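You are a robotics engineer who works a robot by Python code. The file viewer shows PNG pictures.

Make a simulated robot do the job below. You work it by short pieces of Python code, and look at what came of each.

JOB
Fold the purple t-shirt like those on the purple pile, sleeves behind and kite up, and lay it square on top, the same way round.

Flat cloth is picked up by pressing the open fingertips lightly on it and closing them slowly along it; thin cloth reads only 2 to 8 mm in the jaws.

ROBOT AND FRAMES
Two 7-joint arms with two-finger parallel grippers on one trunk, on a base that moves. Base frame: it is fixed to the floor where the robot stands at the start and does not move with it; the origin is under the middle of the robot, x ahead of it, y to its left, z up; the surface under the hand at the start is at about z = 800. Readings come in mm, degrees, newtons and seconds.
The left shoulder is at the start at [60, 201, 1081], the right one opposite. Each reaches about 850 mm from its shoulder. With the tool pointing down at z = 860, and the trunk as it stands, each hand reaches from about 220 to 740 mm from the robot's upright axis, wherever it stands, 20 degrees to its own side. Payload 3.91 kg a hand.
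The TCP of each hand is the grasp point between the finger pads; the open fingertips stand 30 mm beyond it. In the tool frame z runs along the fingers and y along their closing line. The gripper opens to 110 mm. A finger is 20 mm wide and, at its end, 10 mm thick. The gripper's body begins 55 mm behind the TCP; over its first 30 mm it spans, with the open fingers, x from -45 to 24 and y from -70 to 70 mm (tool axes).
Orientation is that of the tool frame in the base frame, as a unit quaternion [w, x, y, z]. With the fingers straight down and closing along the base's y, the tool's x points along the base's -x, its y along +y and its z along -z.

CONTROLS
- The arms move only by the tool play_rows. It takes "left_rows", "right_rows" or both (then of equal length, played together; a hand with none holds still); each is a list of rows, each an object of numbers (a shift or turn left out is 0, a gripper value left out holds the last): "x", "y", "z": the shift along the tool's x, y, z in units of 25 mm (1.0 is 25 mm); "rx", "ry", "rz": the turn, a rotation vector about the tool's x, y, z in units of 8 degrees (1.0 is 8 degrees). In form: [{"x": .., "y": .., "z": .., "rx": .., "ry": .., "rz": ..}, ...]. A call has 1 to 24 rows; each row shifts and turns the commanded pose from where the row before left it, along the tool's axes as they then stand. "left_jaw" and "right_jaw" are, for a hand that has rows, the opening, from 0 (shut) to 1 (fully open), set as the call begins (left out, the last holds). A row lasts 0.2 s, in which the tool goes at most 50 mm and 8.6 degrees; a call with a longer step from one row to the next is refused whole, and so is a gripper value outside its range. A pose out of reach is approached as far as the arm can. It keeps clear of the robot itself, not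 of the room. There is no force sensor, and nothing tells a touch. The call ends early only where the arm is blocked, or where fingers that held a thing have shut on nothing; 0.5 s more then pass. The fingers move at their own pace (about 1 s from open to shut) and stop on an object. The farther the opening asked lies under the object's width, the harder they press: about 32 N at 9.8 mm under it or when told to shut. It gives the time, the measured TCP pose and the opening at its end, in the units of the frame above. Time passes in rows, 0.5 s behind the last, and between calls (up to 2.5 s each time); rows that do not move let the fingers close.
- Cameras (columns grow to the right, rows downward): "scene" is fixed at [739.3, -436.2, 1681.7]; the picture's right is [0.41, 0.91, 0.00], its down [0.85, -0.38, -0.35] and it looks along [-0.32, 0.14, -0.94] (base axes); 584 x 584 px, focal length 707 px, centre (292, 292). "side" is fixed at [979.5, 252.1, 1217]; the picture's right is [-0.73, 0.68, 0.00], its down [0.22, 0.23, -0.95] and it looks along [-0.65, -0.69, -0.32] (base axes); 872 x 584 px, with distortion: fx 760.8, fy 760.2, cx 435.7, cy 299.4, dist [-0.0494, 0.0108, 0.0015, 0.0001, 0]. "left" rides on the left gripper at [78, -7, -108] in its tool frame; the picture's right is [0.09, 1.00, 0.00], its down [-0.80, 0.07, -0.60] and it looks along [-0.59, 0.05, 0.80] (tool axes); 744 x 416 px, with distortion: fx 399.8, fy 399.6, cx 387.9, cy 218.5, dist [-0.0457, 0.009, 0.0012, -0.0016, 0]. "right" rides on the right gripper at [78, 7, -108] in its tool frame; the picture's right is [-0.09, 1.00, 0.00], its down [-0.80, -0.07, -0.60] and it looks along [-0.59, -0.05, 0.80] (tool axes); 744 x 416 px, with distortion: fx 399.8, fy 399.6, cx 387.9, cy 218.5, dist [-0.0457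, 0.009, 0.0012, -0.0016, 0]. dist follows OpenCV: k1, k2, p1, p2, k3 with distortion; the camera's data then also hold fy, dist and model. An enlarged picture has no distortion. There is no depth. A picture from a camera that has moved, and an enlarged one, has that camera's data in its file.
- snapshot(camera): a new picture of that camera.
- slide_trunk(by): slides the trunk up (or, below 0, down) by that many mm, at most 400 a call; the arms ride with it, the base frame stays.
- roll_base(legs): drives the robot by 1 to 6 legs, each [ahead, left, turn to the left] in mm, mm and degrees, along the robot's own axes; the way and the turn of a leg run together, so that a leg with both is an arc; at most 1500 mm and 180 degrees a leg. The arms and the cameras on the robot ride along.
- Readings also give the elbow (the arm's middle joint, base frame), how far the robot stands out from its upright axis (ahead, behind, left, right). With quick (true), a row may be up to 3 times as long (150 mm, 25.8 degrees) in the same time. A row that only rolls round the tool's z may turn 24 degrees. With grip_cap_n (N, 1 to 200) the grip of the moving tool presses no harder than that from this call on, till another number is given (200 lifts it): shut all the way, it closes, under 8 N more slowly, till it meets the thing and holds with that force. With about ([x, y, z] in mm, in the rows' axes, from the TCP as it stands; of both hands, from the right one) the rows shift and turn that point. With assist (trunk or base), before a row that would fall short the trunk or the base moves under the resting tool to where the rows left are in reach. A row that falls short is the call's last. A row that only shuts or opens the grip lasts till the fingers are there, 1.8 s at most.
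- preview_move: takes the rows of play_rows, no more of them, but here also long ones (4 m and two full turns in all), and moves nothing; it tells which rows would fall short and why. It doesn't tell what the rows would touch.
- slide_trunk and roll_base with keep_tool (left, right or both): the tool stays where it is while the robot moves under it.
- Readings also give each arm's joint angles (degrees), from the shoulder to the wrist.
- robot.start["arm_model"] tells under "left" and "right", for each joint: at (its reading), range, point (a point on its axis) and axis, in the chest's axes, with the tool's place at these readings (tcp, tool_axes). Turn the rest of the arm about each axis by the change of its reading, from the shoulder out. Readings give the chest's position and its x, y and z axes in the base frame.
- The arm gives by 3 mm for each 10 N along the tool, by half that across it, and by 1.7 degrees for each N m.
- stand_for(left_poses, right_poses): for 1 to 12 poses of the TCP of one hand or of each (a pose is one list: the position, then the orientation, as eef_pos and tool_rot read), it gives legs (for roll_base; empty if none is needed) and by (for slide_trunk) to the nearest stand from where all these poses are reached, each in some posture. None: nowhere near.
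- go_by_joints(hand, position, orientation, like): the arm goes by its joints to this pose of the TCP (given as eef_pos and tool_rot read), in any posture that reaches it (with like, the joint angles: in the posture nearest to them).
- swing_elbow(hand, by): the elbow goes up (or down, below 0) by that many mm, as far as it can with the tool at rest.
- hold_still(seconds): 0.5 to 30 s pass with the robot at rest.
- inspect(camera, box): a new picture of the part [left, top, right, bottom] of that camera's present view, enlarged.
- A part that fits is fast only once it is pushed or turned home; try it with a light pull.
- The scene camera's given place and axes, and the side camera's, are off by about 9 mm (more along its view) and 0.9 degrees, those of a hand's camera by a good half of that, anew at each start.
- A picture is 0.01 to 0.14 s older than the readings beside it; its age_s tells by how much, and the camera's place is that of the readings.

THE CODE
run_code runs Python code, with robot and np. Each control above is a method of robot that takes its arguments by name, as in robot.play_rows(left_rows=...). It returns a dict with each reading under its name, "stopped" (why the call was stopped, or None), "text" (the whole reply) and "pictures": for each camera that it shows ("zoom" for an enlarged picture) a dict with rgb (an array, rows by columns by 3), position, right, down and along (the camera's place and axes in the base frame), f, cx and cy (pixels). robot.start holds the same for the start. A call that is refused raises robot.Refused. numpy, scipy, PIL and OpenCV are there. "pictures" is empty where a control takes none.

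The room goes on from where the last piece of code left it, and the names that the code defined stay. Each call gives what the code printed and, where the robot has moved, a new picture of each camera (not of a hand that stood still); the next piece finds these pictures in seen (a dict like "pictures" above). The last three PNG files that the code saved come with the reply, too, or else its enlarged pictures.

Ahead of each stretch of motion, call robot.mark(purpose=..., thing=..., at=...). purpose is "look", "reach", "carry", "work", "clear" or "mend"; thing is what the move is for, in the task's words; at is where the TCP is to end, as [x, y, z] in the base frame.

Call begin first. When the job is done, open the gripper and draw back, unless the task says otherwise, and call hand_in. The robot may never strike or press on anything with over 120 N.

Request:
begin()

```text
The code runs in /workdir/runs/start0.
t: 0.0
left_eef_pos: [444.6, -30.2, 1050.8]
left_tool_rot: [0.0, 0.0, 1.0, 0.0]
left_grip_width: 110.2
left_joint angles: [-38.2, 39.4, -3.5, 84.8, -15.2, 68.3, 42.4]
left_elbow: [229.0, 167.0, 1371.0]
right_eef_pos: [278.5, -432.5, 1108.9]
right_tool_rot: [-0.001, 0.0, 1.0, 0.001]
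right_grip_width: 110.2
right_joint angles: [33.6, -9.2, 1.4, 105.6, -17.4, 73.3, -28.7]
right_elbow: [15.0, -288.0, 1404.0]
trunk travel left (down, up): [-525.0, 65.0]
robot x, y, heading: [-2.2, -2.2, -0.0]
stands out: [500.0, 290.0, 300.0, 500.0]
chest position: [1.4, -1.1, 1080.3]
chest axes: [[1.0, 0.0, -0.0013], [0.0, 1.0, 0.001], [0.0013, -0.001, 1.0]]
at 0 s; pictures: scene, right, left, side
```

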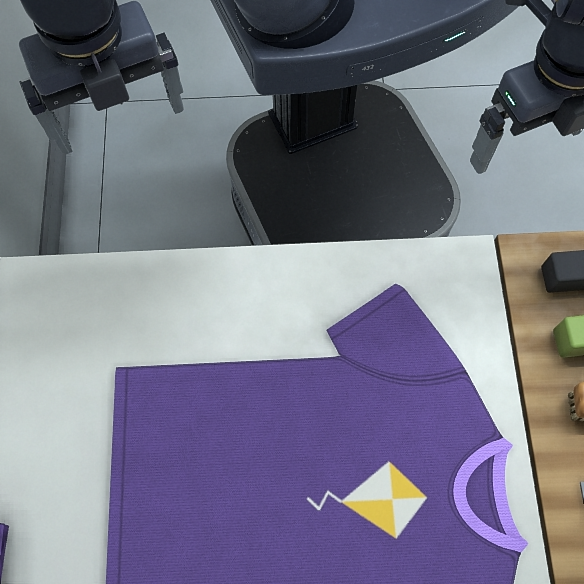

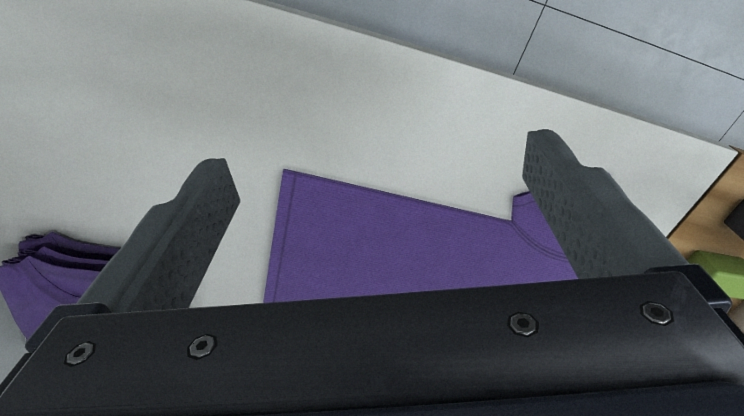

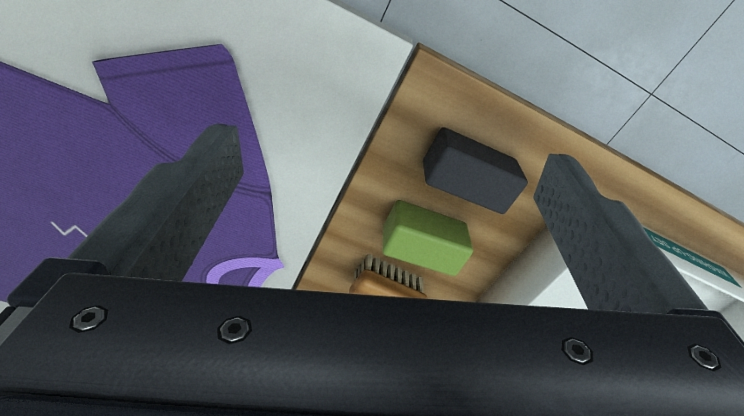

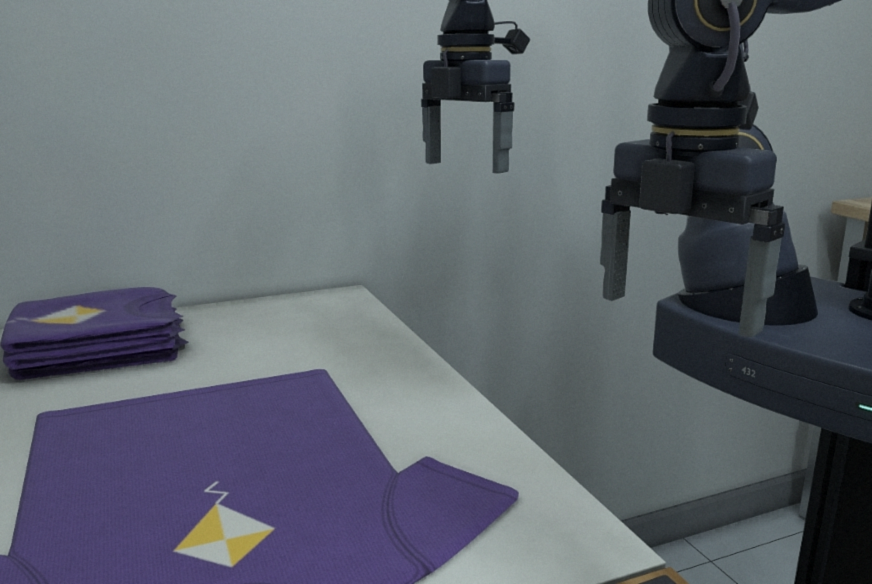

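```python
import json, cv2
from PIL import Image
print(robot.start.keys())
for k,v in robot.start['pictures'].items():
    print(k,{a:(b if a!='rgb' else b.shape) for a,b in v.items()})
print(robot.start['arm_model'])
r=robot.inspect(camera='side',box=[0,250,220,400])
print(r['text'])
z=r['pictures']['zoom']; print({a:(b if a!='rgb' else b.shape) for a,b in z.items()})
Image.fromarray(z['rgb']).save('pile_side.png')
r=robot.inspect(camera='right',box=[0,200,200,350])
z2=r['pictures']['zoom']
Image.fromarray(z2['rgb']).save('pile_right.png')
```

```text
dict_keys(['stopped', 'text', 't', 'left_eef_pos', 'left_tool_rot', 'left_grip_width', 'left_joint angles', 'left_elbow', 'right_eef_pos', 'right_tool_rot', 'right_grip_width', 'right_joint angles', 'right_elbow', 'trunk travel left (down, up)', 'robot x, y, heading', 'stands out', 'chest position', 'chest axes', 'pictures', 'arm_model'])
scene {'position': array([ 739.3, -436.2, 1681.7]), 'right': array([0.4093, 0.9124, 0.    ]), 'down': array([ 0.8548, -0.3835, -0.3496]), 'along': array([-0.319 ,  0.1431, -0.9369]), 'f': 707.1, 'cx': 292.0, 'cy': 292.0, 'age_s': 0.047, 'rgb': (584, 584, 3)}
right {'position': array([ 200.5, -425.9, 1217. ]), 'right': array([8.93e-02, 9.96e-01, 3.00e-04]), 'down': array([ 0.8013, -0.0722,  0.5939]), 'along': array([ 0.5916, -0.0528, -0.8046]), 'f': 399.8, 'cx': 387.9, 'cy': 218.5, 'fy': 399.6, 'dist': array([-0.0457,  0.009 ,  0.0012, -0.0016,  0.    ]), 'model': 'radial', 'age_s': 0.033, 'rgb': (416, 744, 3)}
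left {'position': array([ 366. ,  -36.7, 1159.5]), 'right': array([-8.700e-02,  9.962e-01,  2.000e-04]), 'down': array([0.8006, 0.0698, 0.5952]), 'along': array([ 0.5929,  0.0519, -0.8036]), 'f': 399.8, 'cx': 387.9, 'cy': 218.5, 'fy': 399.6, 'dist': array([-0.0457,  0.009 ,  0.0012, -0.0016,  0.    ]), 'model': 'radial', 'age_s': 0.046, 'rgb': (416, 744, 3)}
side {'position': array([ 979.5,  252.1, 1217. ]), 'right': array([-0.7326,  0.6807,  0.    ]), 'down': array([ 0.217 ,  0.2335, -0.9478]), 'along': array([-0.6452, -0.6943, -0.3188]), 'f': 760.8, 'cx': 435.7, 'cy': 299.4, 'fy': 760.2, 'dist': array([-0.0494,  0.0108,  0.0015,  0.0001,  0.    ]), 'model': 'radial', 'age_s': 0.049, 'rgb': (584, 872, 3)}
{'left': {'at': [-38.16, 39.37, -3.47, 84.82, -15.22, 68.31, 42.43], 'range': [[-129.0, 129.0], [-84.0, 118.0], [-147.0, 147.0], [2.0, 152.0], [-164.0, 164.0], [-115.0, 115.0], [-172.0, 172.0]], 'point': [[58.8, 147.1, -151.0], [58.6, 202.5, 0.1], [109.1, 192.1, 87.4], [226.8, 167.9, 291.2], [295.4, 105.2, 254.6], [441.2, -27.9, 176.9], [441.4, -27.9, 106.9]], 'axis': [[-0.0012, 0.3438, 0.9391], [0.6183, 0.7383, -0.2695], [-0.4976, 0.1023, -0.8613], [0.5803, 0.7773, -0.2429], [-0.687, 0.6274, 0.3665], [0.6748, 0.738, 0.0014], [-0.0034, 0.0012, 1.0]], 'slides': [False, False, False, False, False, False, False], 'tcp': [441.9, -28.1, -28.1], 'tool_axes': [[-1.0, 0.0001, -0.0034], [0.0001, 1.0, -0.0012], [0.0034, -0.0012, -1.0]]}, 'right': {'at': [33.64, -9.23, 1.37, 105.59, -17.37, 73.35, -28.74], 'range': [[-129.0, 129.0], [-84.0, 118.0], [-147.0, 147.0], [2.0, 152.0], [-164.0, 164.0], [-115.0, 115.0], [-172.0, 172.0]], 'point': [[58.8, -145.3, -150.7], [58.6, -200.4, 0.5], [44.9, -226.1, 97.6], [13.1, -286.2, 324.2], [97.0, -332.3, 295.8], [275.2, -430.1, 235.4], [275.4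, -430.2, 165.4]], 'axis': [[0.0012, 0.342, -0.9397], [0.5536, 0.7824, 0.2854], [-0.1348, -0.2541, 0.9578], [0.5338, 0.7957, 0.2862], [0.8403, -0.4612, -0.2848], [0.4812, 0.8766, 0.0001], [0.0017, -0.0008, -1.0]], 'slides': [False, False, False, False, False, False, False], 'tcp': [275.6, -430.3, 30.4], 'tool_axes': [[-1.0, 0.0004, -0.0017], [0.0004, 1.0, -0.0008], [0.0017, -0.0008, -1.0]]}}
3.83 times; it has an f, cx and cy of its own
{'position': array([ 979.5,  252.1, 1217. ]), 'right': array([-0.7326,  0.6807,  0.    ]), 'down': array([ 0.217 ,  0.2335, -0.9478]), 'along': array([-0.6452, -0.6943, -0.3188]), 'f': 2910.6, 'cx': 1697.2, 'cy': 193.5, 'age_s': 0.049, 'rgb': (583, 872, 3)}
at 0 s; pictures: pile_side.png, pile_right.png
```

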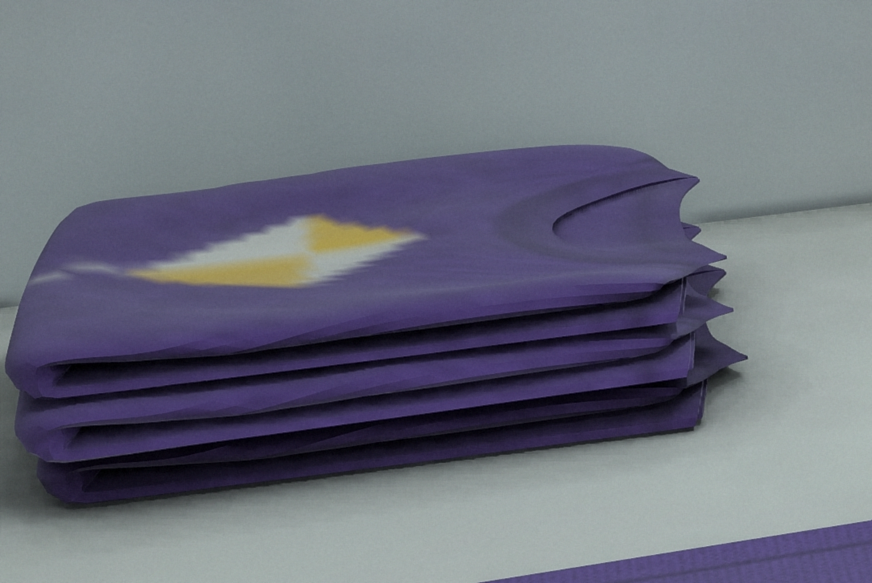

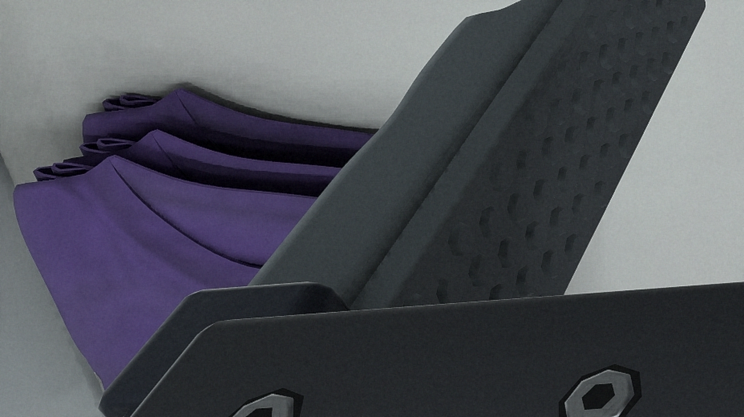

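```python
P0=robot.start['pictures']
def proj(c,p):
    p=np.asarray(p,float); d=p-c['position']
    X=d@c['right'];Y=d@c['down'];Z=d@c['along']
    x=X/Z;y=Y/Z
    if 'dist' in c and c['dist'] is not None:
        k1,k2,p1,p2,k3=c['dist']; r2=x*x+y*y
        f=1+k1*r2+k2*r2**2+k3*r2**3
        x,y=x*f+2*p1*x*y+p2*(r2+2*x*x), y*f+p1*(r2+2*y*y)+2*p2*x*y
    return np.stack([c['f']*x+c['cx'],c.get('fy',c['f'])*y+c['cy']],-1),Z
def ray(c,u,v):
    if 'dist' in c and c['dist'] is not None:
        K=np.array([[c['f'],0,c['cx']],[0,c.get('fy',c['f']),c['cy']],[0,0,1]])
        x,y=cv2.undistortPoints(np.array([[[u,v]]],float),K,np.array(c['dist']))[0,0]
    else:
        x=(u-c['cx'])/c['f'];y=(v-c['cy'])/c['f']
    d=c['along']+x*c['right']+y*c['down']
    return d/np.linalg.norm(d)
def onz(c,u,v,z=800):
    d=ray(c,u,v);return c['position']+d*(z-c['position'][2])/d[2]
def tri(*obs):
    A=np.zeros((3,3));b=np.zeros(3)
    for c,u,v in obs:
        d=ray(c,u,v);M=np.eye(3)-np.outer(d,d);A+=M;b+=M@c['position']
    p=np.linalg.solve(A,b)
    e=[np.linalg.norm(np.cross(p-c['position'],ray(c,u,v))) for c,u,v in obs]
    return p.round(1),np.round(e,1)
def ortho(c,z=800,xr=(100,1150),yr=(-1150,200),s=1.5,grid=True):
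    xs=np.arange(xr[1],xr[0],-s);ys=np.arange(yr[1],yr[0],-s)
    X,Y=np.meshgrid(xs,ys,indexing='ij')
    uv,Z=proj(c,np.stack([X,Y,np.full_like(X,z)],-1))
    uv[Z<=0]=-1
    im=cv2.remap(c['rgb'],uv[...,0].astype('f4'),uv[...,1].astype('f4'),cv2.INTER_LINEAR)
    if grid:
        for x in range(0,1300,100):
            r=int((xr[1]-x)/s); cv2.line(im,(0,r),(im.shape[1],r),(255,80,80),1); cv2.putText(im,str(x),(2,r-2),0,.4,(255,255,0),1)
        for y in range(-1300,400,100):
            q=int((yr[1]-y)/s); cv2.line(im,(q,0),(q,im.shape[0]),(255,80,80),1); cv2.putText(im,str(y),(q+2,12),0,.4,(255,255,0),1)
    return im
Image.fromarray(ortho(P0['scene'])).save('o1.png')
Image.fromarray(ortho(P0['side'])).save('o2.png')
Image.fromarray(ortho(P0['right'])).save('o3.png')
S,D,L,R=P0['scene'],P0['side'],P0['left'],P0['right']
print('hem near',tri((S,116,367),(D,325,369),(R,283,169)))
print('sleeve near a',tri((S,327,330),(D,427,457),(L,93,61)))
print('sleeve near b',tri((S,399,284),(D,518,493),(L,225,44)))
print('armpit',tri((S,339,356),(D,397,473),(L,108,103),(R,512,220)))
print('kite tip',tri((S,343,501),(D,219,504)))
print('kite top',tri((S,427,497),(D,233,567)))
print('mat corner',tri((S,496,236),(L,415,44),(R,738,152)))
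```

```text
hem near (array([ 431.8, -562.9,  788. ]), array([12.8,  0.7, 12.3]))
sleeve near a (array([ 492.9, -286.1,  792.2]), array([12.5,  0.7, 12. ]))
sleeve near b (array([ 472.6, -169.3,  789.5]), array([13.1,  4.3, 12.1]))
armpit (array([ 532.8, -287.6,  788.7]), array([11.4,  0.6, 11.1,  0.6]))
kite tip (array([ 705.9, -353.9,  795.4]), array([2.2, 2.2]))
kite top (array([ 743. , -259.4,  795.9]), array([2.4, 2.4]))
mat corner (array([461.9,   1.1, 765.3]), array([ 7.2, 10.4,  4. ]))
at 0 s; pictures: o1.png, o2.png, o3.png
```

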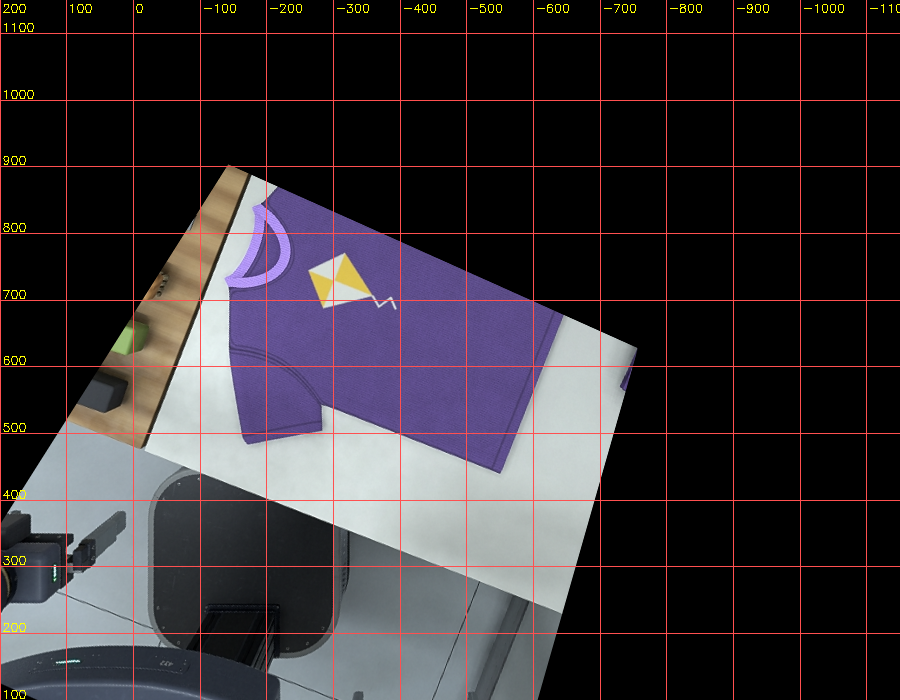

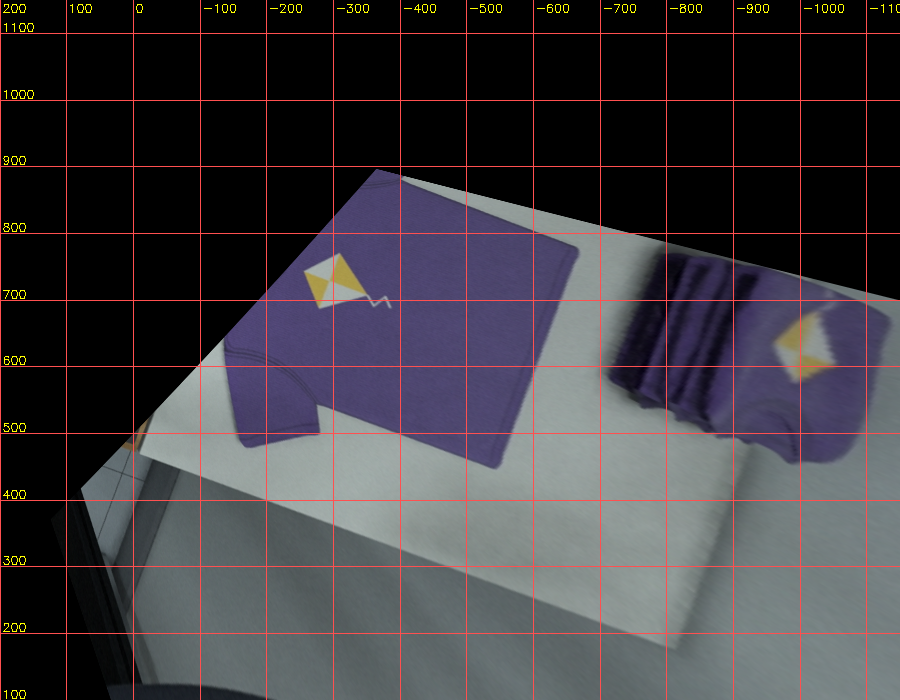

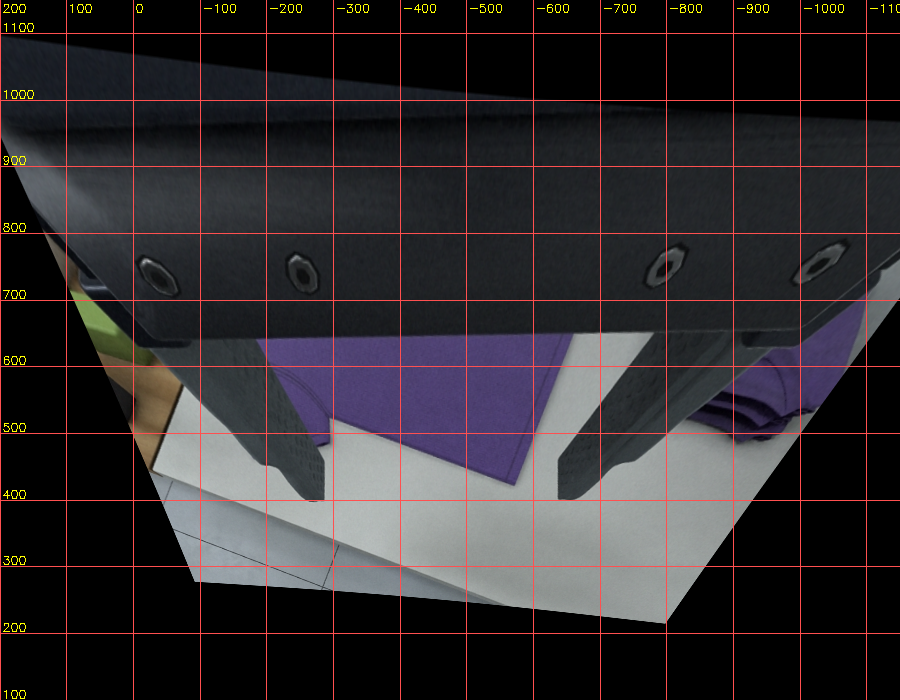

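```python
Z={}
def zoom(cam,box,name):
    r=robot.inspect(camera=cam,box=box); z=r['pictures']['zoom']; Z[name]=z
    Image.fromarray(z['rgb']).save(name+'.png'); return z
zoom('scene',[420,410,584,584],'z_collar')
zoom('scene',[310,265,480,435],'z_sleeve')
zoom('side',[280,345,540,520],'z_side')
```

```text
at 0 s; pictures: z_collar.png, z_sleeve.png, z_side.png
```

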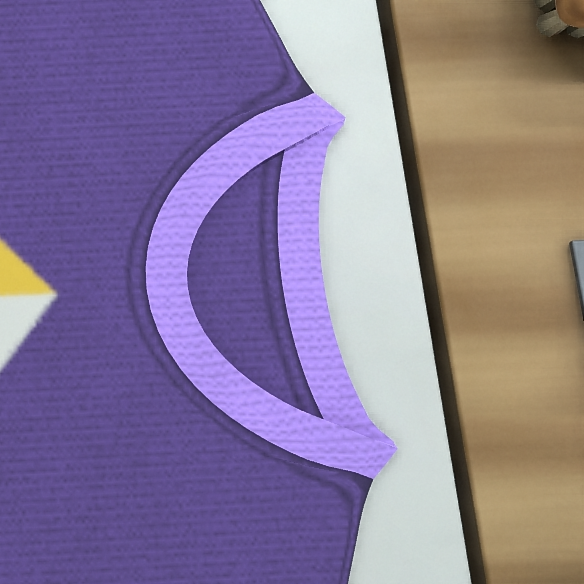

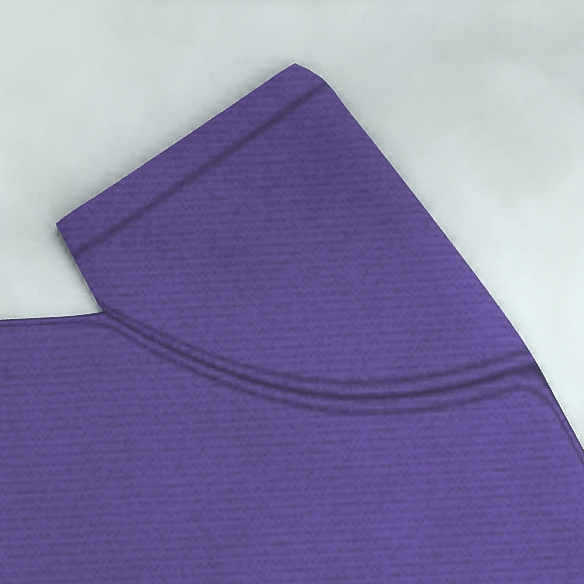

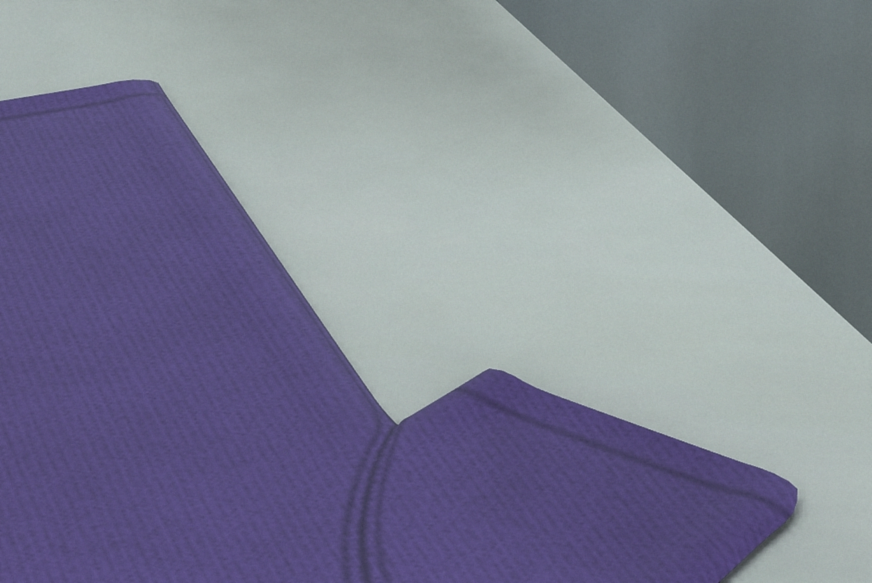

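```python
zoom('side',[95,275,205,375],'z_pileA')
zoom('side',[0,285,110,390],'z_pileB')
zoom('scene',[0,480,104,584],'z_pileC')
```

```text
at 0 s; pictures: z_pileA.png, z_pileB.png, z_pileC.png
```

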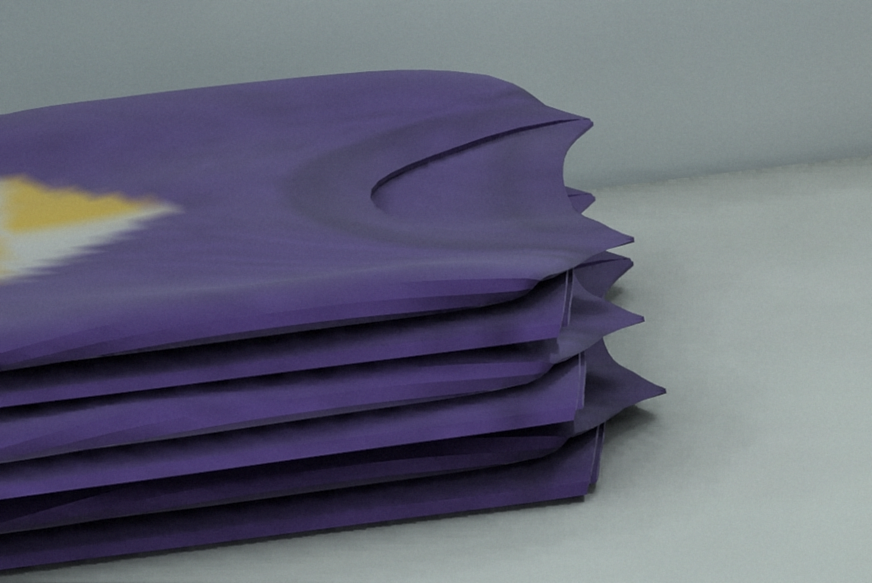

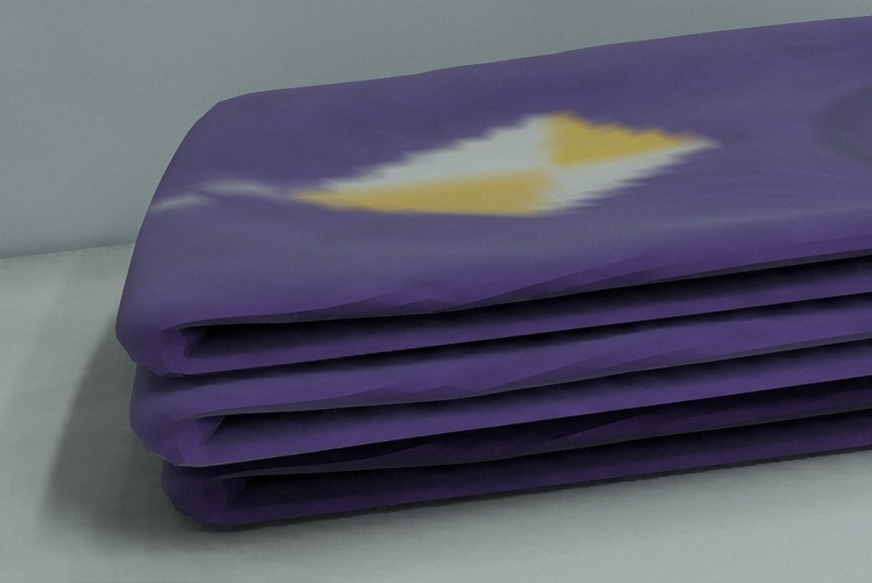

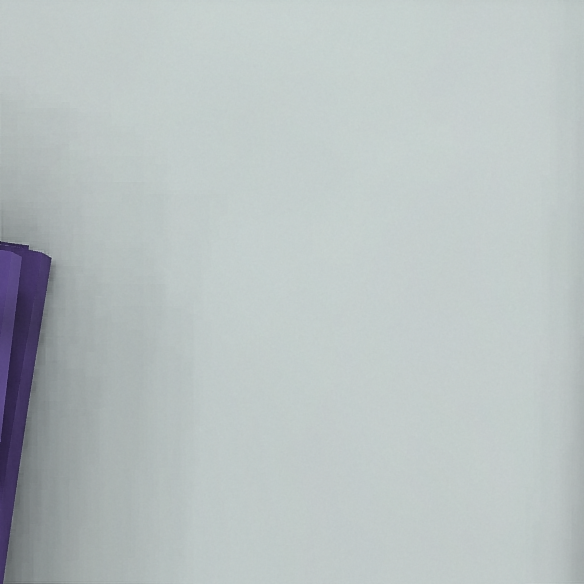

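```python
zoom('left',[70,20,310,155],'z_L1')
zoom('left',[30,170,330,300],'z_L2')
zoom('right',[240,140,560,310],'z_R1')
```

```text
at 0 s; pictures: z_L1.png, z_L2.png, z_R1.png
```

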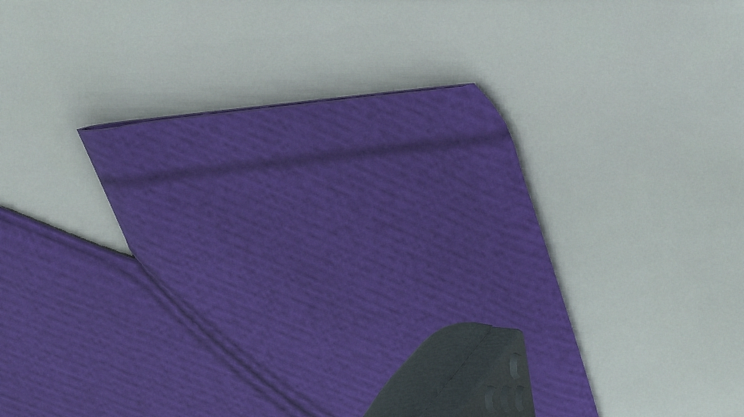

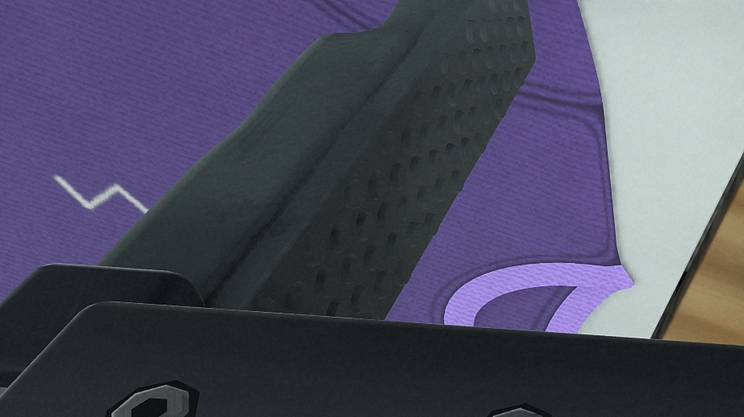

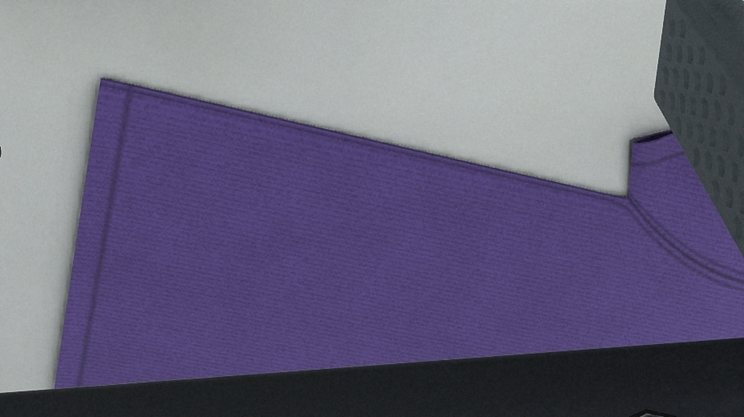

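```python
zoom('scene',[295,440,435,580],'z_kiteS')
zoom('side',[130,465,305,582],'z_kiteD')
zoom('scene',[70,330,170,430],'z_hemS')
```

```text
at 0 s; pictures: z_kiteS.png, z_kiteD.png, z_hemS.png
```

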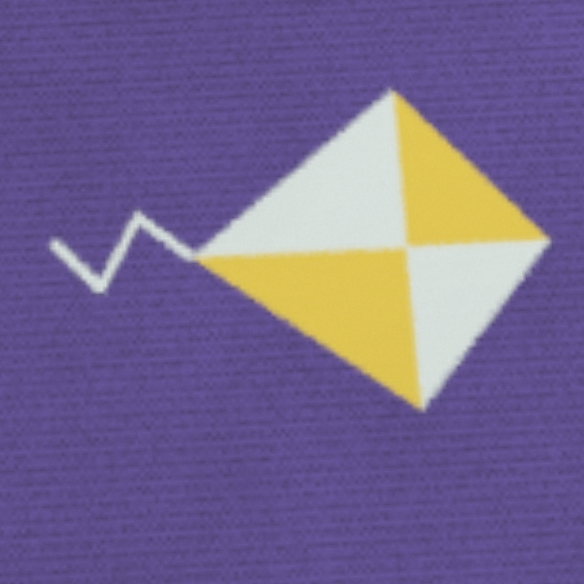

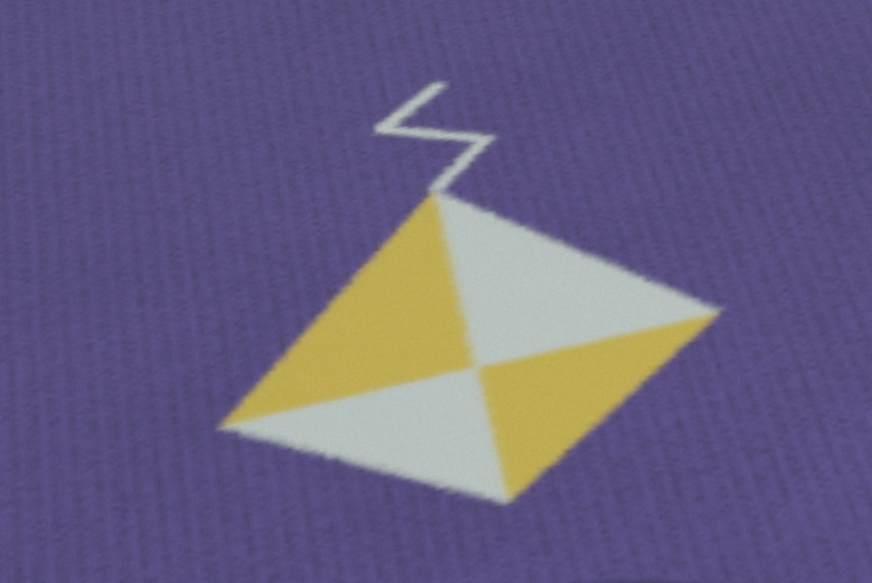

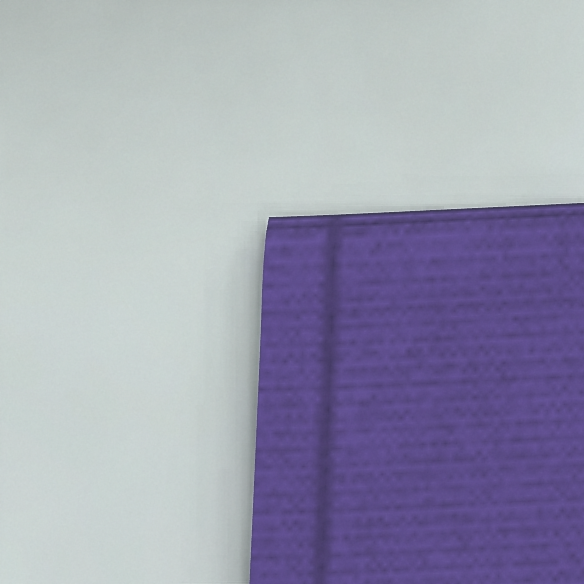

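```python
def draw_tips(z,name):
    im=z['rgb'].copy()
    for h in ('left','right'):
        p=np.array(robot.start[h+'_eef_pos'])
        for sy in (-1,1):
            for dx in (-10,10):
                for dy in (55,65):
                    uv,_=proj(z,p+[dx,sy*dy,-30]); cv2.circle(im,tuple(int(round(a)) for a in uv),2,(255,0,0),-1)
    Image.fromarray(im).save(name+'.png')
draw_tips(zoom('side',[585,230,785,350],'z_tL'),'z_tL')
draw_tips(zoom('side',[405,100,535,190],'z_tR'),'z_tR')
draw_tips(zoom('scene',[30,40,200,210],'z_tRS'),'z_tRS')
```

```text
at 0 s; pictures: z_tL.png, z_tR.png, z_tRS.png
```

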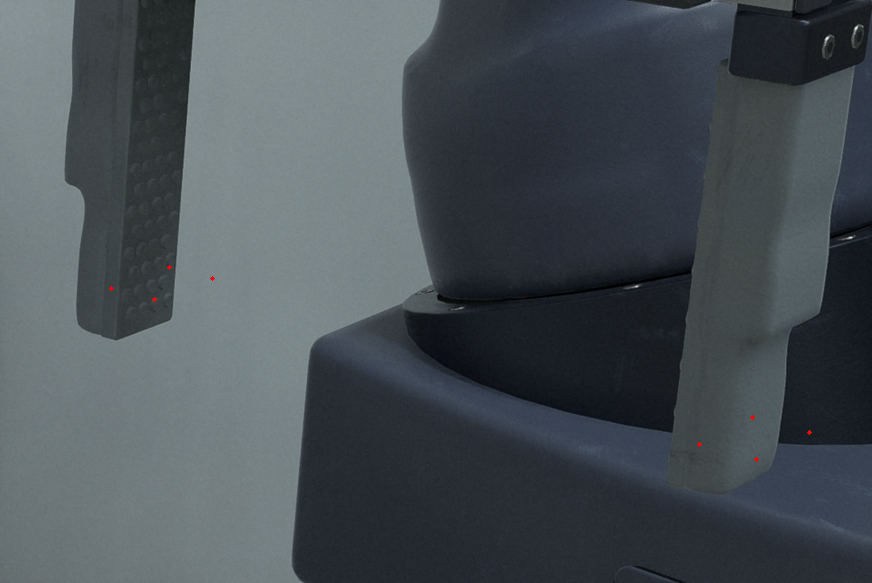

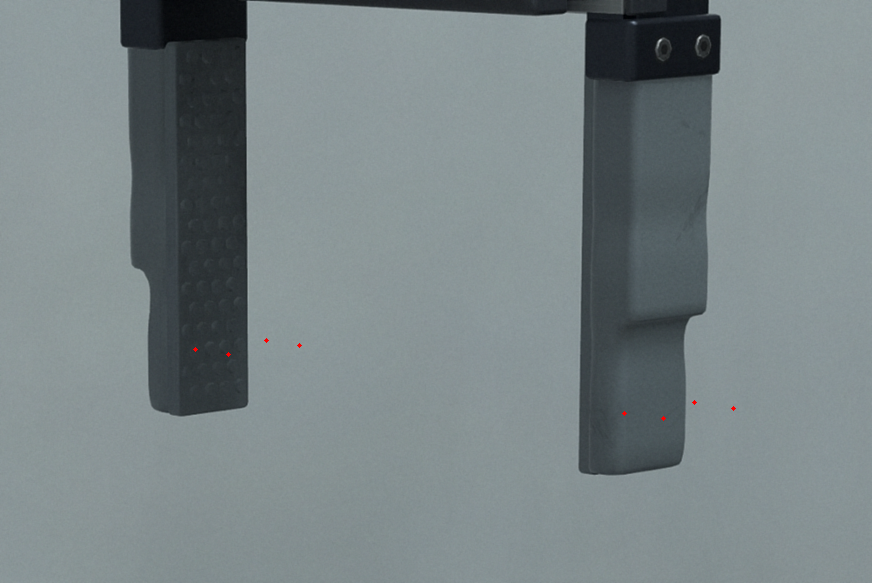

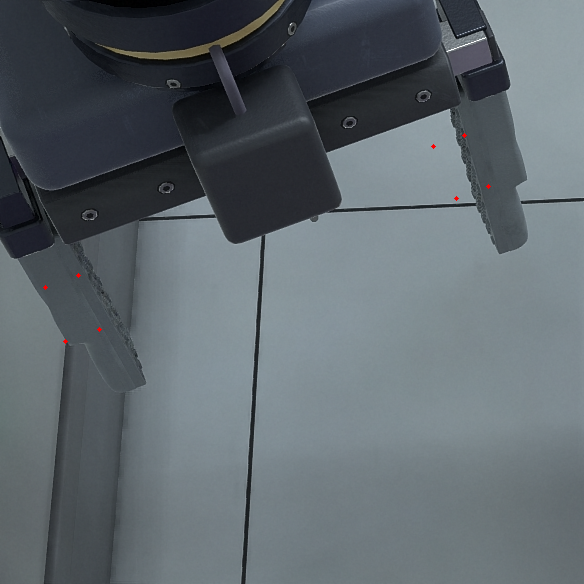

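```python
draw_tips(zoom('scene',[445,100,545,200],'z_tLS'),'z_tLS')
draw_tips(zoom('left',[170,100,620,350],'z_tLL'),'z_tLL')
draw_tips(zoom('right',[160,100,610,350],'z_tRR'),'z_tRR')
```

```text
at 0 s; pictures: z_tLS.png, z_tLL.png, z_tRR.png
```

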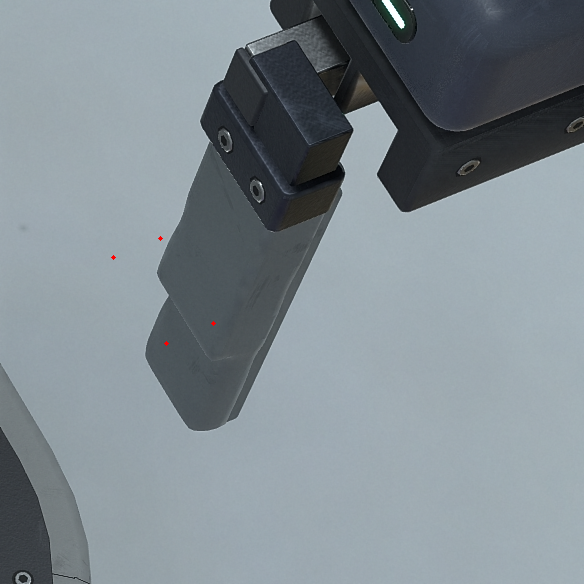

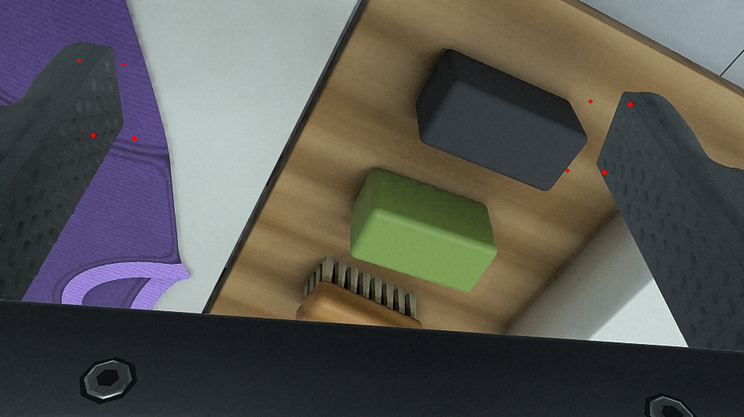

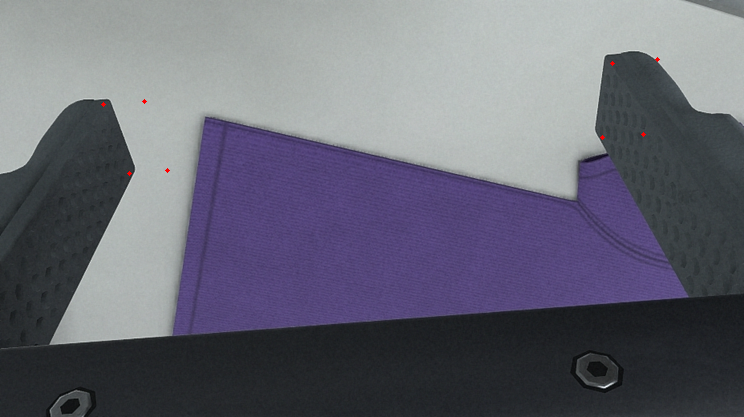

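```python
from scipy.optimize import least_squares
from scipy.spatial.transform import Rotation as Rot
pL=np.array(robot.start['left_eef_pos']);pR=np.array(robot.start['right_eef_pos'])
def q2R(q): return Rot.from_quat([q[1],q[2],q[3],q[0]]).as_matrix()
RL=q2R(robot.start['left_tool_rot']);RR=q2R(robot.start['right_tool_rot'])
def tip(h,dx,dy): # dx,dy in base-like signs
    return (pL+RL@[-dx,dy,30]) if h=='L' else (pR+RR@[-dx,dy,30])
known=[('side',Z['z_tL'],tip('L',10,-55),(117,339)),('side',Z['z_tL'],tip('L',-10,-55),(172,319)),('side',Z['z_tL'],tip('L',10,55),(668,484)),
('side',Z['z_tR'],tip('R',10,-55),(181,415)),('side',Z['z_tR'],tip('R',-10,-55),(247,407)),('side',Z['z_tR'],tip('R',10,55),(579,471)),
('scene',Z['z_tRS'],tip('R',10,-55),(146,384)),('scene',Z['z_tRS'],tip('R',10,55),(499,254)),('scene',Z['z_tLS'],tip('L',10,-55),(237,418)),
('left',Z['z_tLL'],tip('L',-10,-55),(111,46)),('left',Z['z_tLL'],tip('L',10,-55),(122,127)),('left',Z['z_tLL'],tip('L',-10,55),(623,92)),('left',Z['z_tLL'],tip('L',10,55),(597,164)),
('right',Z['z_tRR'],tip('R',-10,-55),(109,99)),('right',Z['z_tRR'],tip('R',10,-55),(135,168)),('right',Z['z_tRR'],tip('R',-10,55),(605,55)),('right',Z['z_tRR'],tip('R',10,55),(596,130))]
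# the LS point: finger seen is the left hand's -y finger; its inner face is on the +y side
lm={'hemN':[('scene',Z['z_hemS'],(269,217)),('side',Z['z_side'],(158,82)),('right',Z['z_R1'],(101,78))],
'pit':[('scene',Z['z_sleeve'],(103,311)),('side',Z['z_side'],(398,426)),('right',Z['z_R1'],(628,197)),('left',Z['z_L1'],(134,257))],
'slA':[('scene',Z['z_sleeve'],(56,224)),('side',Z['z_side'],(490,369)),('left',Z['z_L1'],(78,129)),('right',Z['z_R1'],(632,139))],
'slB':[('scene',Z['z_sleeve'],(295,64)),('side',Z['z_side'],(797,489)),('left',Z['z_L1'],(475,84))],
'tail0':[('scene',Z['z_kiteS'],(52,242)),('side',Z['z_kiteD'],(441,84)),('left',Z['z_L2'],(56,177))],
'tail1':[('scene',Z['z_kiteS'],(100,290)),('side',Z['z_kiteD'],(381,129)),('left',Z['z_L2'],(91,207))],
'tail2':[('scene',Z['z_kiteS'],(139,215)),('side',Z['z_kiteD'],(489,139)),('left',Z['z_L2'],(117,187))],
'kc':[('scene',Z['z_kiteS'],(407,247)),('side',Z['z_kiteD'],(477,368))],
'kN':[('scene',Z['z_kiteS'],(393,89)),('side',Z['z_kiteD'],(722,311))],
'kF':[('scene',Z['z_kiteS'],(423,411)),('side',Z['z_kiteD'],(217,429))],
'kT':[('scene',Z['z_kiteS'],(551,240)),('side',Z['z_kiteD'],(509,504))],
'colN':[('scene',Z['z_collar'],(345,119)),('left',Z['z_L2'],(634,284))],
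'shN':[('scene',Z['z_sleeve'],(535,364)),('left',Z['z_L2'],(603,107))],
}
names=['scene','side','left','right']
def corr(c,p):
    c=dict(c);M=np.stack([c['right'],c['down'],c['along']],1)
    c['position']=c['position']+M@p[:3]; M2=M@Rot.from_rotvec(np.radians(p[3:])).as_matrix()
    c['right'],c['down'],c['along']=M2.T; return c
def res(x,verbose=False):
    cp={n:x[6*i:6*i+6] for i,n in enumerate(names)}; zt=x[24]; pts=x[25:].reshape(-1,3); r=[]
    for n in names:
        k=1 if n in('scene','side') else .6
        r+=list(cp[n][:3]/(np.array([7,7,16])*k))+list(cp[n][3:]/(.7*k))
    def e(n,c,P,uv,sig):
        q,Zd=proj(corr(c,cp[n]),P); d=(q-uv)*Zd/c['f']
        if verbose: print(n,d.round(1),end='; ')
        return list(d/sig)
    for n,c,P,uv in known: r+=e(n,c,P,uv,1.0)
    for (k,o),P in zip(lm.items(),pts):
        if verbose: print('\n',k,P.round(1),end=' ')
        r.append((P[2]-zt)/(1.0 if k[0] in 'kt' else 2.5))
        for n,c,uv in o: r+=e(n,c,P,uv,1.0)
    return np.array(r)
x0=np.r_[np.zeros(24),800,np.concatenate([onz(o[0][1],*o[0][2]) for o in lm.values()])]
s=least_squares(res,x0,loss='soft_l1'); res(s.x,True)
print('\n',s.x[:24].reshape(4,6).round(2),s.x[24])
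J=s.jac;print('sd z',np.sqrt(np.linalg.inv(J.T@J)[24,24]))
```

```text
side [0.4 0. ]; side [ 0.9 -0.3]; side [-1.  -0.1]; side [-0.1  0. ]; side [ 0.8 -0.3]; side [-0.9  0.1]; scene [ 0.4 -0.4]; scene [-0.9  0.5]; scene [ 0.7 -0.1]; left [ 0.2 -0. ]; left [0.5 0.2]; left [-0.1 -0.6]; left [-0.6  0.2]; right [ 0.  -0.7]; right [0.3 0.4]; right [-0.1 -0.3]; right [-0.5  0.5]; 
 hemN [ 423.2 -555.3  802.5] scene [0.2 0.3]; side [ 0.  -0.2]; right [-0.1 -0.3]; 
 pit [ 526.3 -281.9  801.3] scene [-0.1  0.1]; side [ 0.1 -0.4]; right [-0.1 -0.3]; left [0.2 0.4]; 
 slA [ 487.1 -283.7  803.3] scene [-0.2 -0.7]; side [-1.2  1.4]; left [-0.2 -0.8]; right [0.5 0.7]; 
 slB [ 465.7 -169.4  803.1] scene [0.  0.1]; side [0.2 0.2]; left [-0.2  0. ]; 
 tail0 [ 673.4 -394.7  802.1] scene [-0.   0.2]; side [ 0.1 -0.2]; left [ 0.1 -0.1]; 
 tail1 [ 691.1 -386.9  801.8] scene [ 0.4 -0.2]; side [-0.   0.3]; left [-0.6  0.2]; 
 tail2 [ 676.7 -368.5  802.2] scene [-0.3  0.2]; side [ 0.1 -0.2]; left [ 0.3 -0.1]; 
 kc [ 716.3 -300.5  802.1] scene [-0. -0.]; side [-0.  0.]; 
 kN [ 674.2 -284.2  802.3] scene [-0.1  0.1]; side [0.1 0.2]; 
 kF [ 758.7 -316.7  802. ] scene [0.1 0.2]; side [ 0.2 -0.2]; 
 kT [ 731.4 -261.3  802.2] scene [-0. -0.]; side [-0.   0.1]; 
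 colN [ 718.5 -134.4  800.9] scene [-0.6 -0.2]; left [0.4 0.6]; 
 shN [ 611.3 -141.1  801.8] scene [0.4 0. ]; left [-0.3 -0.2]; 
 [[ -2.37  -1.27 -13.39   0.94  -0.44  -0.26]
 [  2.84  -1.58   1.22   0.61   0.37   0.21]
 [ -1.43  -0.11  13.14  -0.35  -0.32  -0.3 ]
 [  0.8   -0.08   8.14  -0.09   1.33   0.47]] 802.1118399293946
sd z 1.7505312733034772
at 0 s; pictures: none, as the robot has not moved
```

```python
CP={n:s.x[6*i:6*i+6].copy() for i,n in enumerate(names)}
LM={k:P for k,P in zip(lm,s.x[25:].reshape(-1,3))}
def C(n,c): return corr(c,CP[n])
Sc,Dc,Lc,Rc=[C(n,P0[n]) for n in names]
e=[onz(Sc,0,257,799),onz(Sc,250,245.5,799),onz(Sc,496,236,799),onz(Dc,362,285,799),onz(Dc,664,564,799),onz(Rc,250,0,799),onz(Rc,738,152,799)]
e=np.array(e);print(e.round(0))
pf=np.polyfit(e[:,1],e[:,0],1);print(pf,np.degrees(np.arctan(pf[0])))
TH=-np.arctan(pf[0])
A=np.array([np.cos(TH),np.sin(TH),0]);B=np.array([-np.sin(TH),np.cos(TH),0])  # a: ahead (over the table), b: left
def T(p): p=np.asarray(p,float); return np.stack([p@A,p@B,p[...,2]],-1)
def W(a,b=None,z=None):
    if b is None: a,b,z=a
    return a*A+b*B+np.array([0,0,z])
print(T(e).round(0))
for k,P in LM.items(): print(k,T(P).round(1))
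print('hemF',T(onz(Dc,38,413,802)),'pitF',T(onz(Dc,9,556,802)))
print('colF',T(onz(C('scene',Z['z_collar']),397,449,802)),'colN base',T(onz(C('scene',Z['z_collar']),315,93,802)),'colF base',T(onz(C('scene',Z['z_collar']),374,478,802)))
def orthoT(c,z=802,ar=(380,1150),br=(-780,260),s=1.2,grid=True):
    as_=np.arange(ar[1],ar[0],-s);bs=np.arange(br[1],br[0],-s)
    a,b=np.meshgrid(as_,bs,indexing='ij')
    Pw=a[...,None]*A+b[...,None]*B+np.array([0,0,z])
    uv,Zd=proj(c,Pw); uv[Zd<=0]=-1
    im=cv2.remap(c['rgb'],uv[...,0].astype('f4'),uv[...,1].astype('f4'),cv2.INTER_LINEAR)
    if grid:
        ov=im.copy()
        for x in range(0,1400,50):
            r=int(round((ar[1]-x)/s)); cv2.line(ov,(0,r),(im.shape[1],r),(255,90,90),1)
        for y in range(-1300,600,50):
            q=int(round((br[1]-y)/s)); cv2.line(ov,(q,0),(q,im.shape[0]),(255,90,90),1)
        im=cv2.addWeighted(im,.7,ov,.3,0)
        for x in range(0,1400,50): cv2.putText(im,str(x),(2,int((ar[1]-x)/s)-2),0,.38,(255,255,0),1)
        for y in range(-1300,600,50 if s<1.1 else 100): cv2.putText(im,str(y),(int((br[1]-y)/s)+2,12),0,.38,(255,255,0),1)
    return im
Image.fromarray(orthoT(Sc)).save('o1.png');Image.fromarray(orthoT(Dc)).save('o2.png')
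```

```text
[[ 206. -653.  799.]
 [ 331. -328.  799.]
 [ 457.   -7.  799.]
 [ 131. -848.  799.]
 [ 456.  -12.  799.]
 [ 249. -546.  799.]
 [ 452.  -12.  799.]]
[3.86448804e-01 4.58716551e+02] 21.128964956174652
[[ 427. -535.  799.]
 [ 427. -187.  799.]
 [ 429.  158.  799.]
 [ 428. -743.  799.]
 [ 430.  153.  799.]
 [ 429. -420.  799.]
 [ 426.  152.  799.]]
hemN [ 594.9 -365.4  802.5]
pit [592.5 -73.2 801.3]
slA [556.6 -89.1 803.3]
slB [495.4   9.8 803.1]
tail0 [ 770.4 -125.4  802.1]
tail1 [ 784.1 -111.8  801.8]
tail2 [764.  -99.8 802.2]
kc [776.5 -22.1 802.1]
kN [731.3 -22.  802.3]
kF [821.9 -21.9 802. ]
kT [776.4  19.9 802.2]
colN [718.7 133.7 800.9]
shN [621.1  88.8 801.8]
hemF [ 957.56002205 -368.48646727  802.        ] pitF [957.96339669 -67.2343837  802.        ]
colF [834.72553586 133.79131762 802.        ] colN base [708.92479799 124.2593246  802.        ] colF base [843.9219785  124.09292347 802.        ]
at 0 s; pictures: o1.png, o2.png
```

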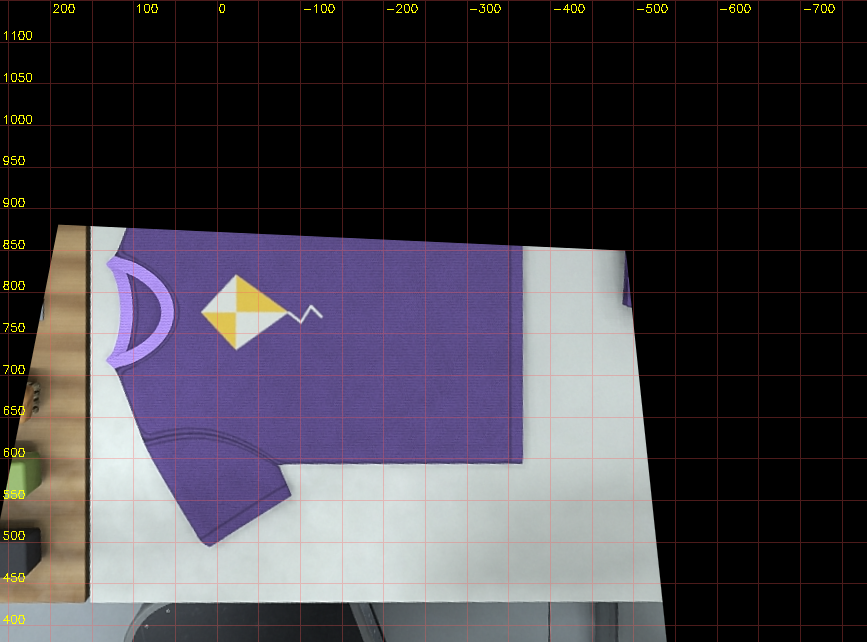

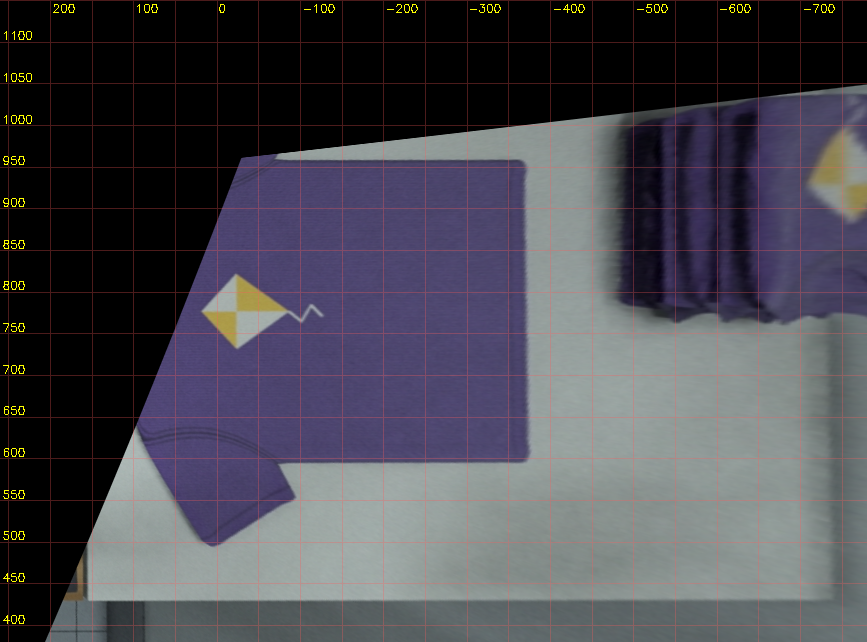

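```python
zA=C('side',Z['z_pileA']);zB=C('side',Z['z_pileB']);zR=C('right',z2);zC=C('scene',Z['z_pileC'])
for nm,o in {'top far tip':((zA,593,122),(zR,112,155)),'mid far tip':((zA,595,197),(zR,157,130)),'bot far tip':((zA,633,262),(zR,180,89))}.items():
    p,e=tri(*o);print(nm,T(p).round(1),e)
p,e=tri((zA,586,497),(zC,51,258));print('bottom hem corner',T(p).round(1),e)
for z in (860,865,870,875,880):
    print(z,'tips',T(onz(zA,593,122,z)).round(0),T(onz(zA,634,240,z)).round(0),'kite',[T(onz(zB,*q,z)).round(0)[:2] for q in [(720,144),(560,113),(535,216),(285,196),(550,168)]])
print('bottom edge',T(onz(zA,586,497,803)).round(0),T(onz(zB,210,526,803)).round(0))
Image.fromarray(orthoT(C('side',z),z=872,ar=(700,1080),br=(-440,-760),s=.5)).save('o1.png') if False else None
zz=C('side',zoom('side',[0,250,220,400],'z_pile'))
Image.fromarray(orthoT(zz,z=872,ar=(700,1080),br=(-760,-420),s=.55)).save('o1.png')
```

```text
top far tip [ 768.5 -642.6  848.9] [0. 0.]
mid far tip [ 770.3 -637.8  828.7] [0. 0.]
bot far tip [ 762.4 -638.9  808.4] [0.2 0.2]
bottom hem corner [ 786.1 -486.4  799.7] [0.3 0.3]
860 tips [ 770. -606.  860.] [ 768. -501.  860.] kite [array([ 872., -569.]), array([ 912., -614.]), array([ 915., -526.]), array([ 975., -567.]), array([ 913., -565.])]
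865 tips [ 771. -589.  865.] [ 769. -486.  865.] kite [array([ 871., -553.]), array([ 911., -598.]), array([ 913., -510.]), array([ 973., -551.]), array([ 912., -549.])]
870 tips [ 771. -572.  870.] [ 769. -470.  870.] kite [array([ 870., -537.]), array([ 910., -581.]), array([ 912., -495.]), array([ 971., -535.]), array([ 910., -533.])]
875 tips [ 772. -556.  875.] [ 770. -455.  875.] kite [array([ 869., -521.]), array([ 908., -564.]), array([ 911., -479.]), array([ 969., -519.]), array([ 909., -517.])]
880 tips [ 773. -539.  880.] [ 771. -440.  880.] kite [array([ 869., -505.]), array([ 907., -547.]), array([ 909., -464.]), array([ 966., -503.]), array([ 908., -501.])]
bottom edge [ 787. -478.  803.] [ 993. -488.  803.]
at 0 s; pictures: z_pile.png, o1.png
```

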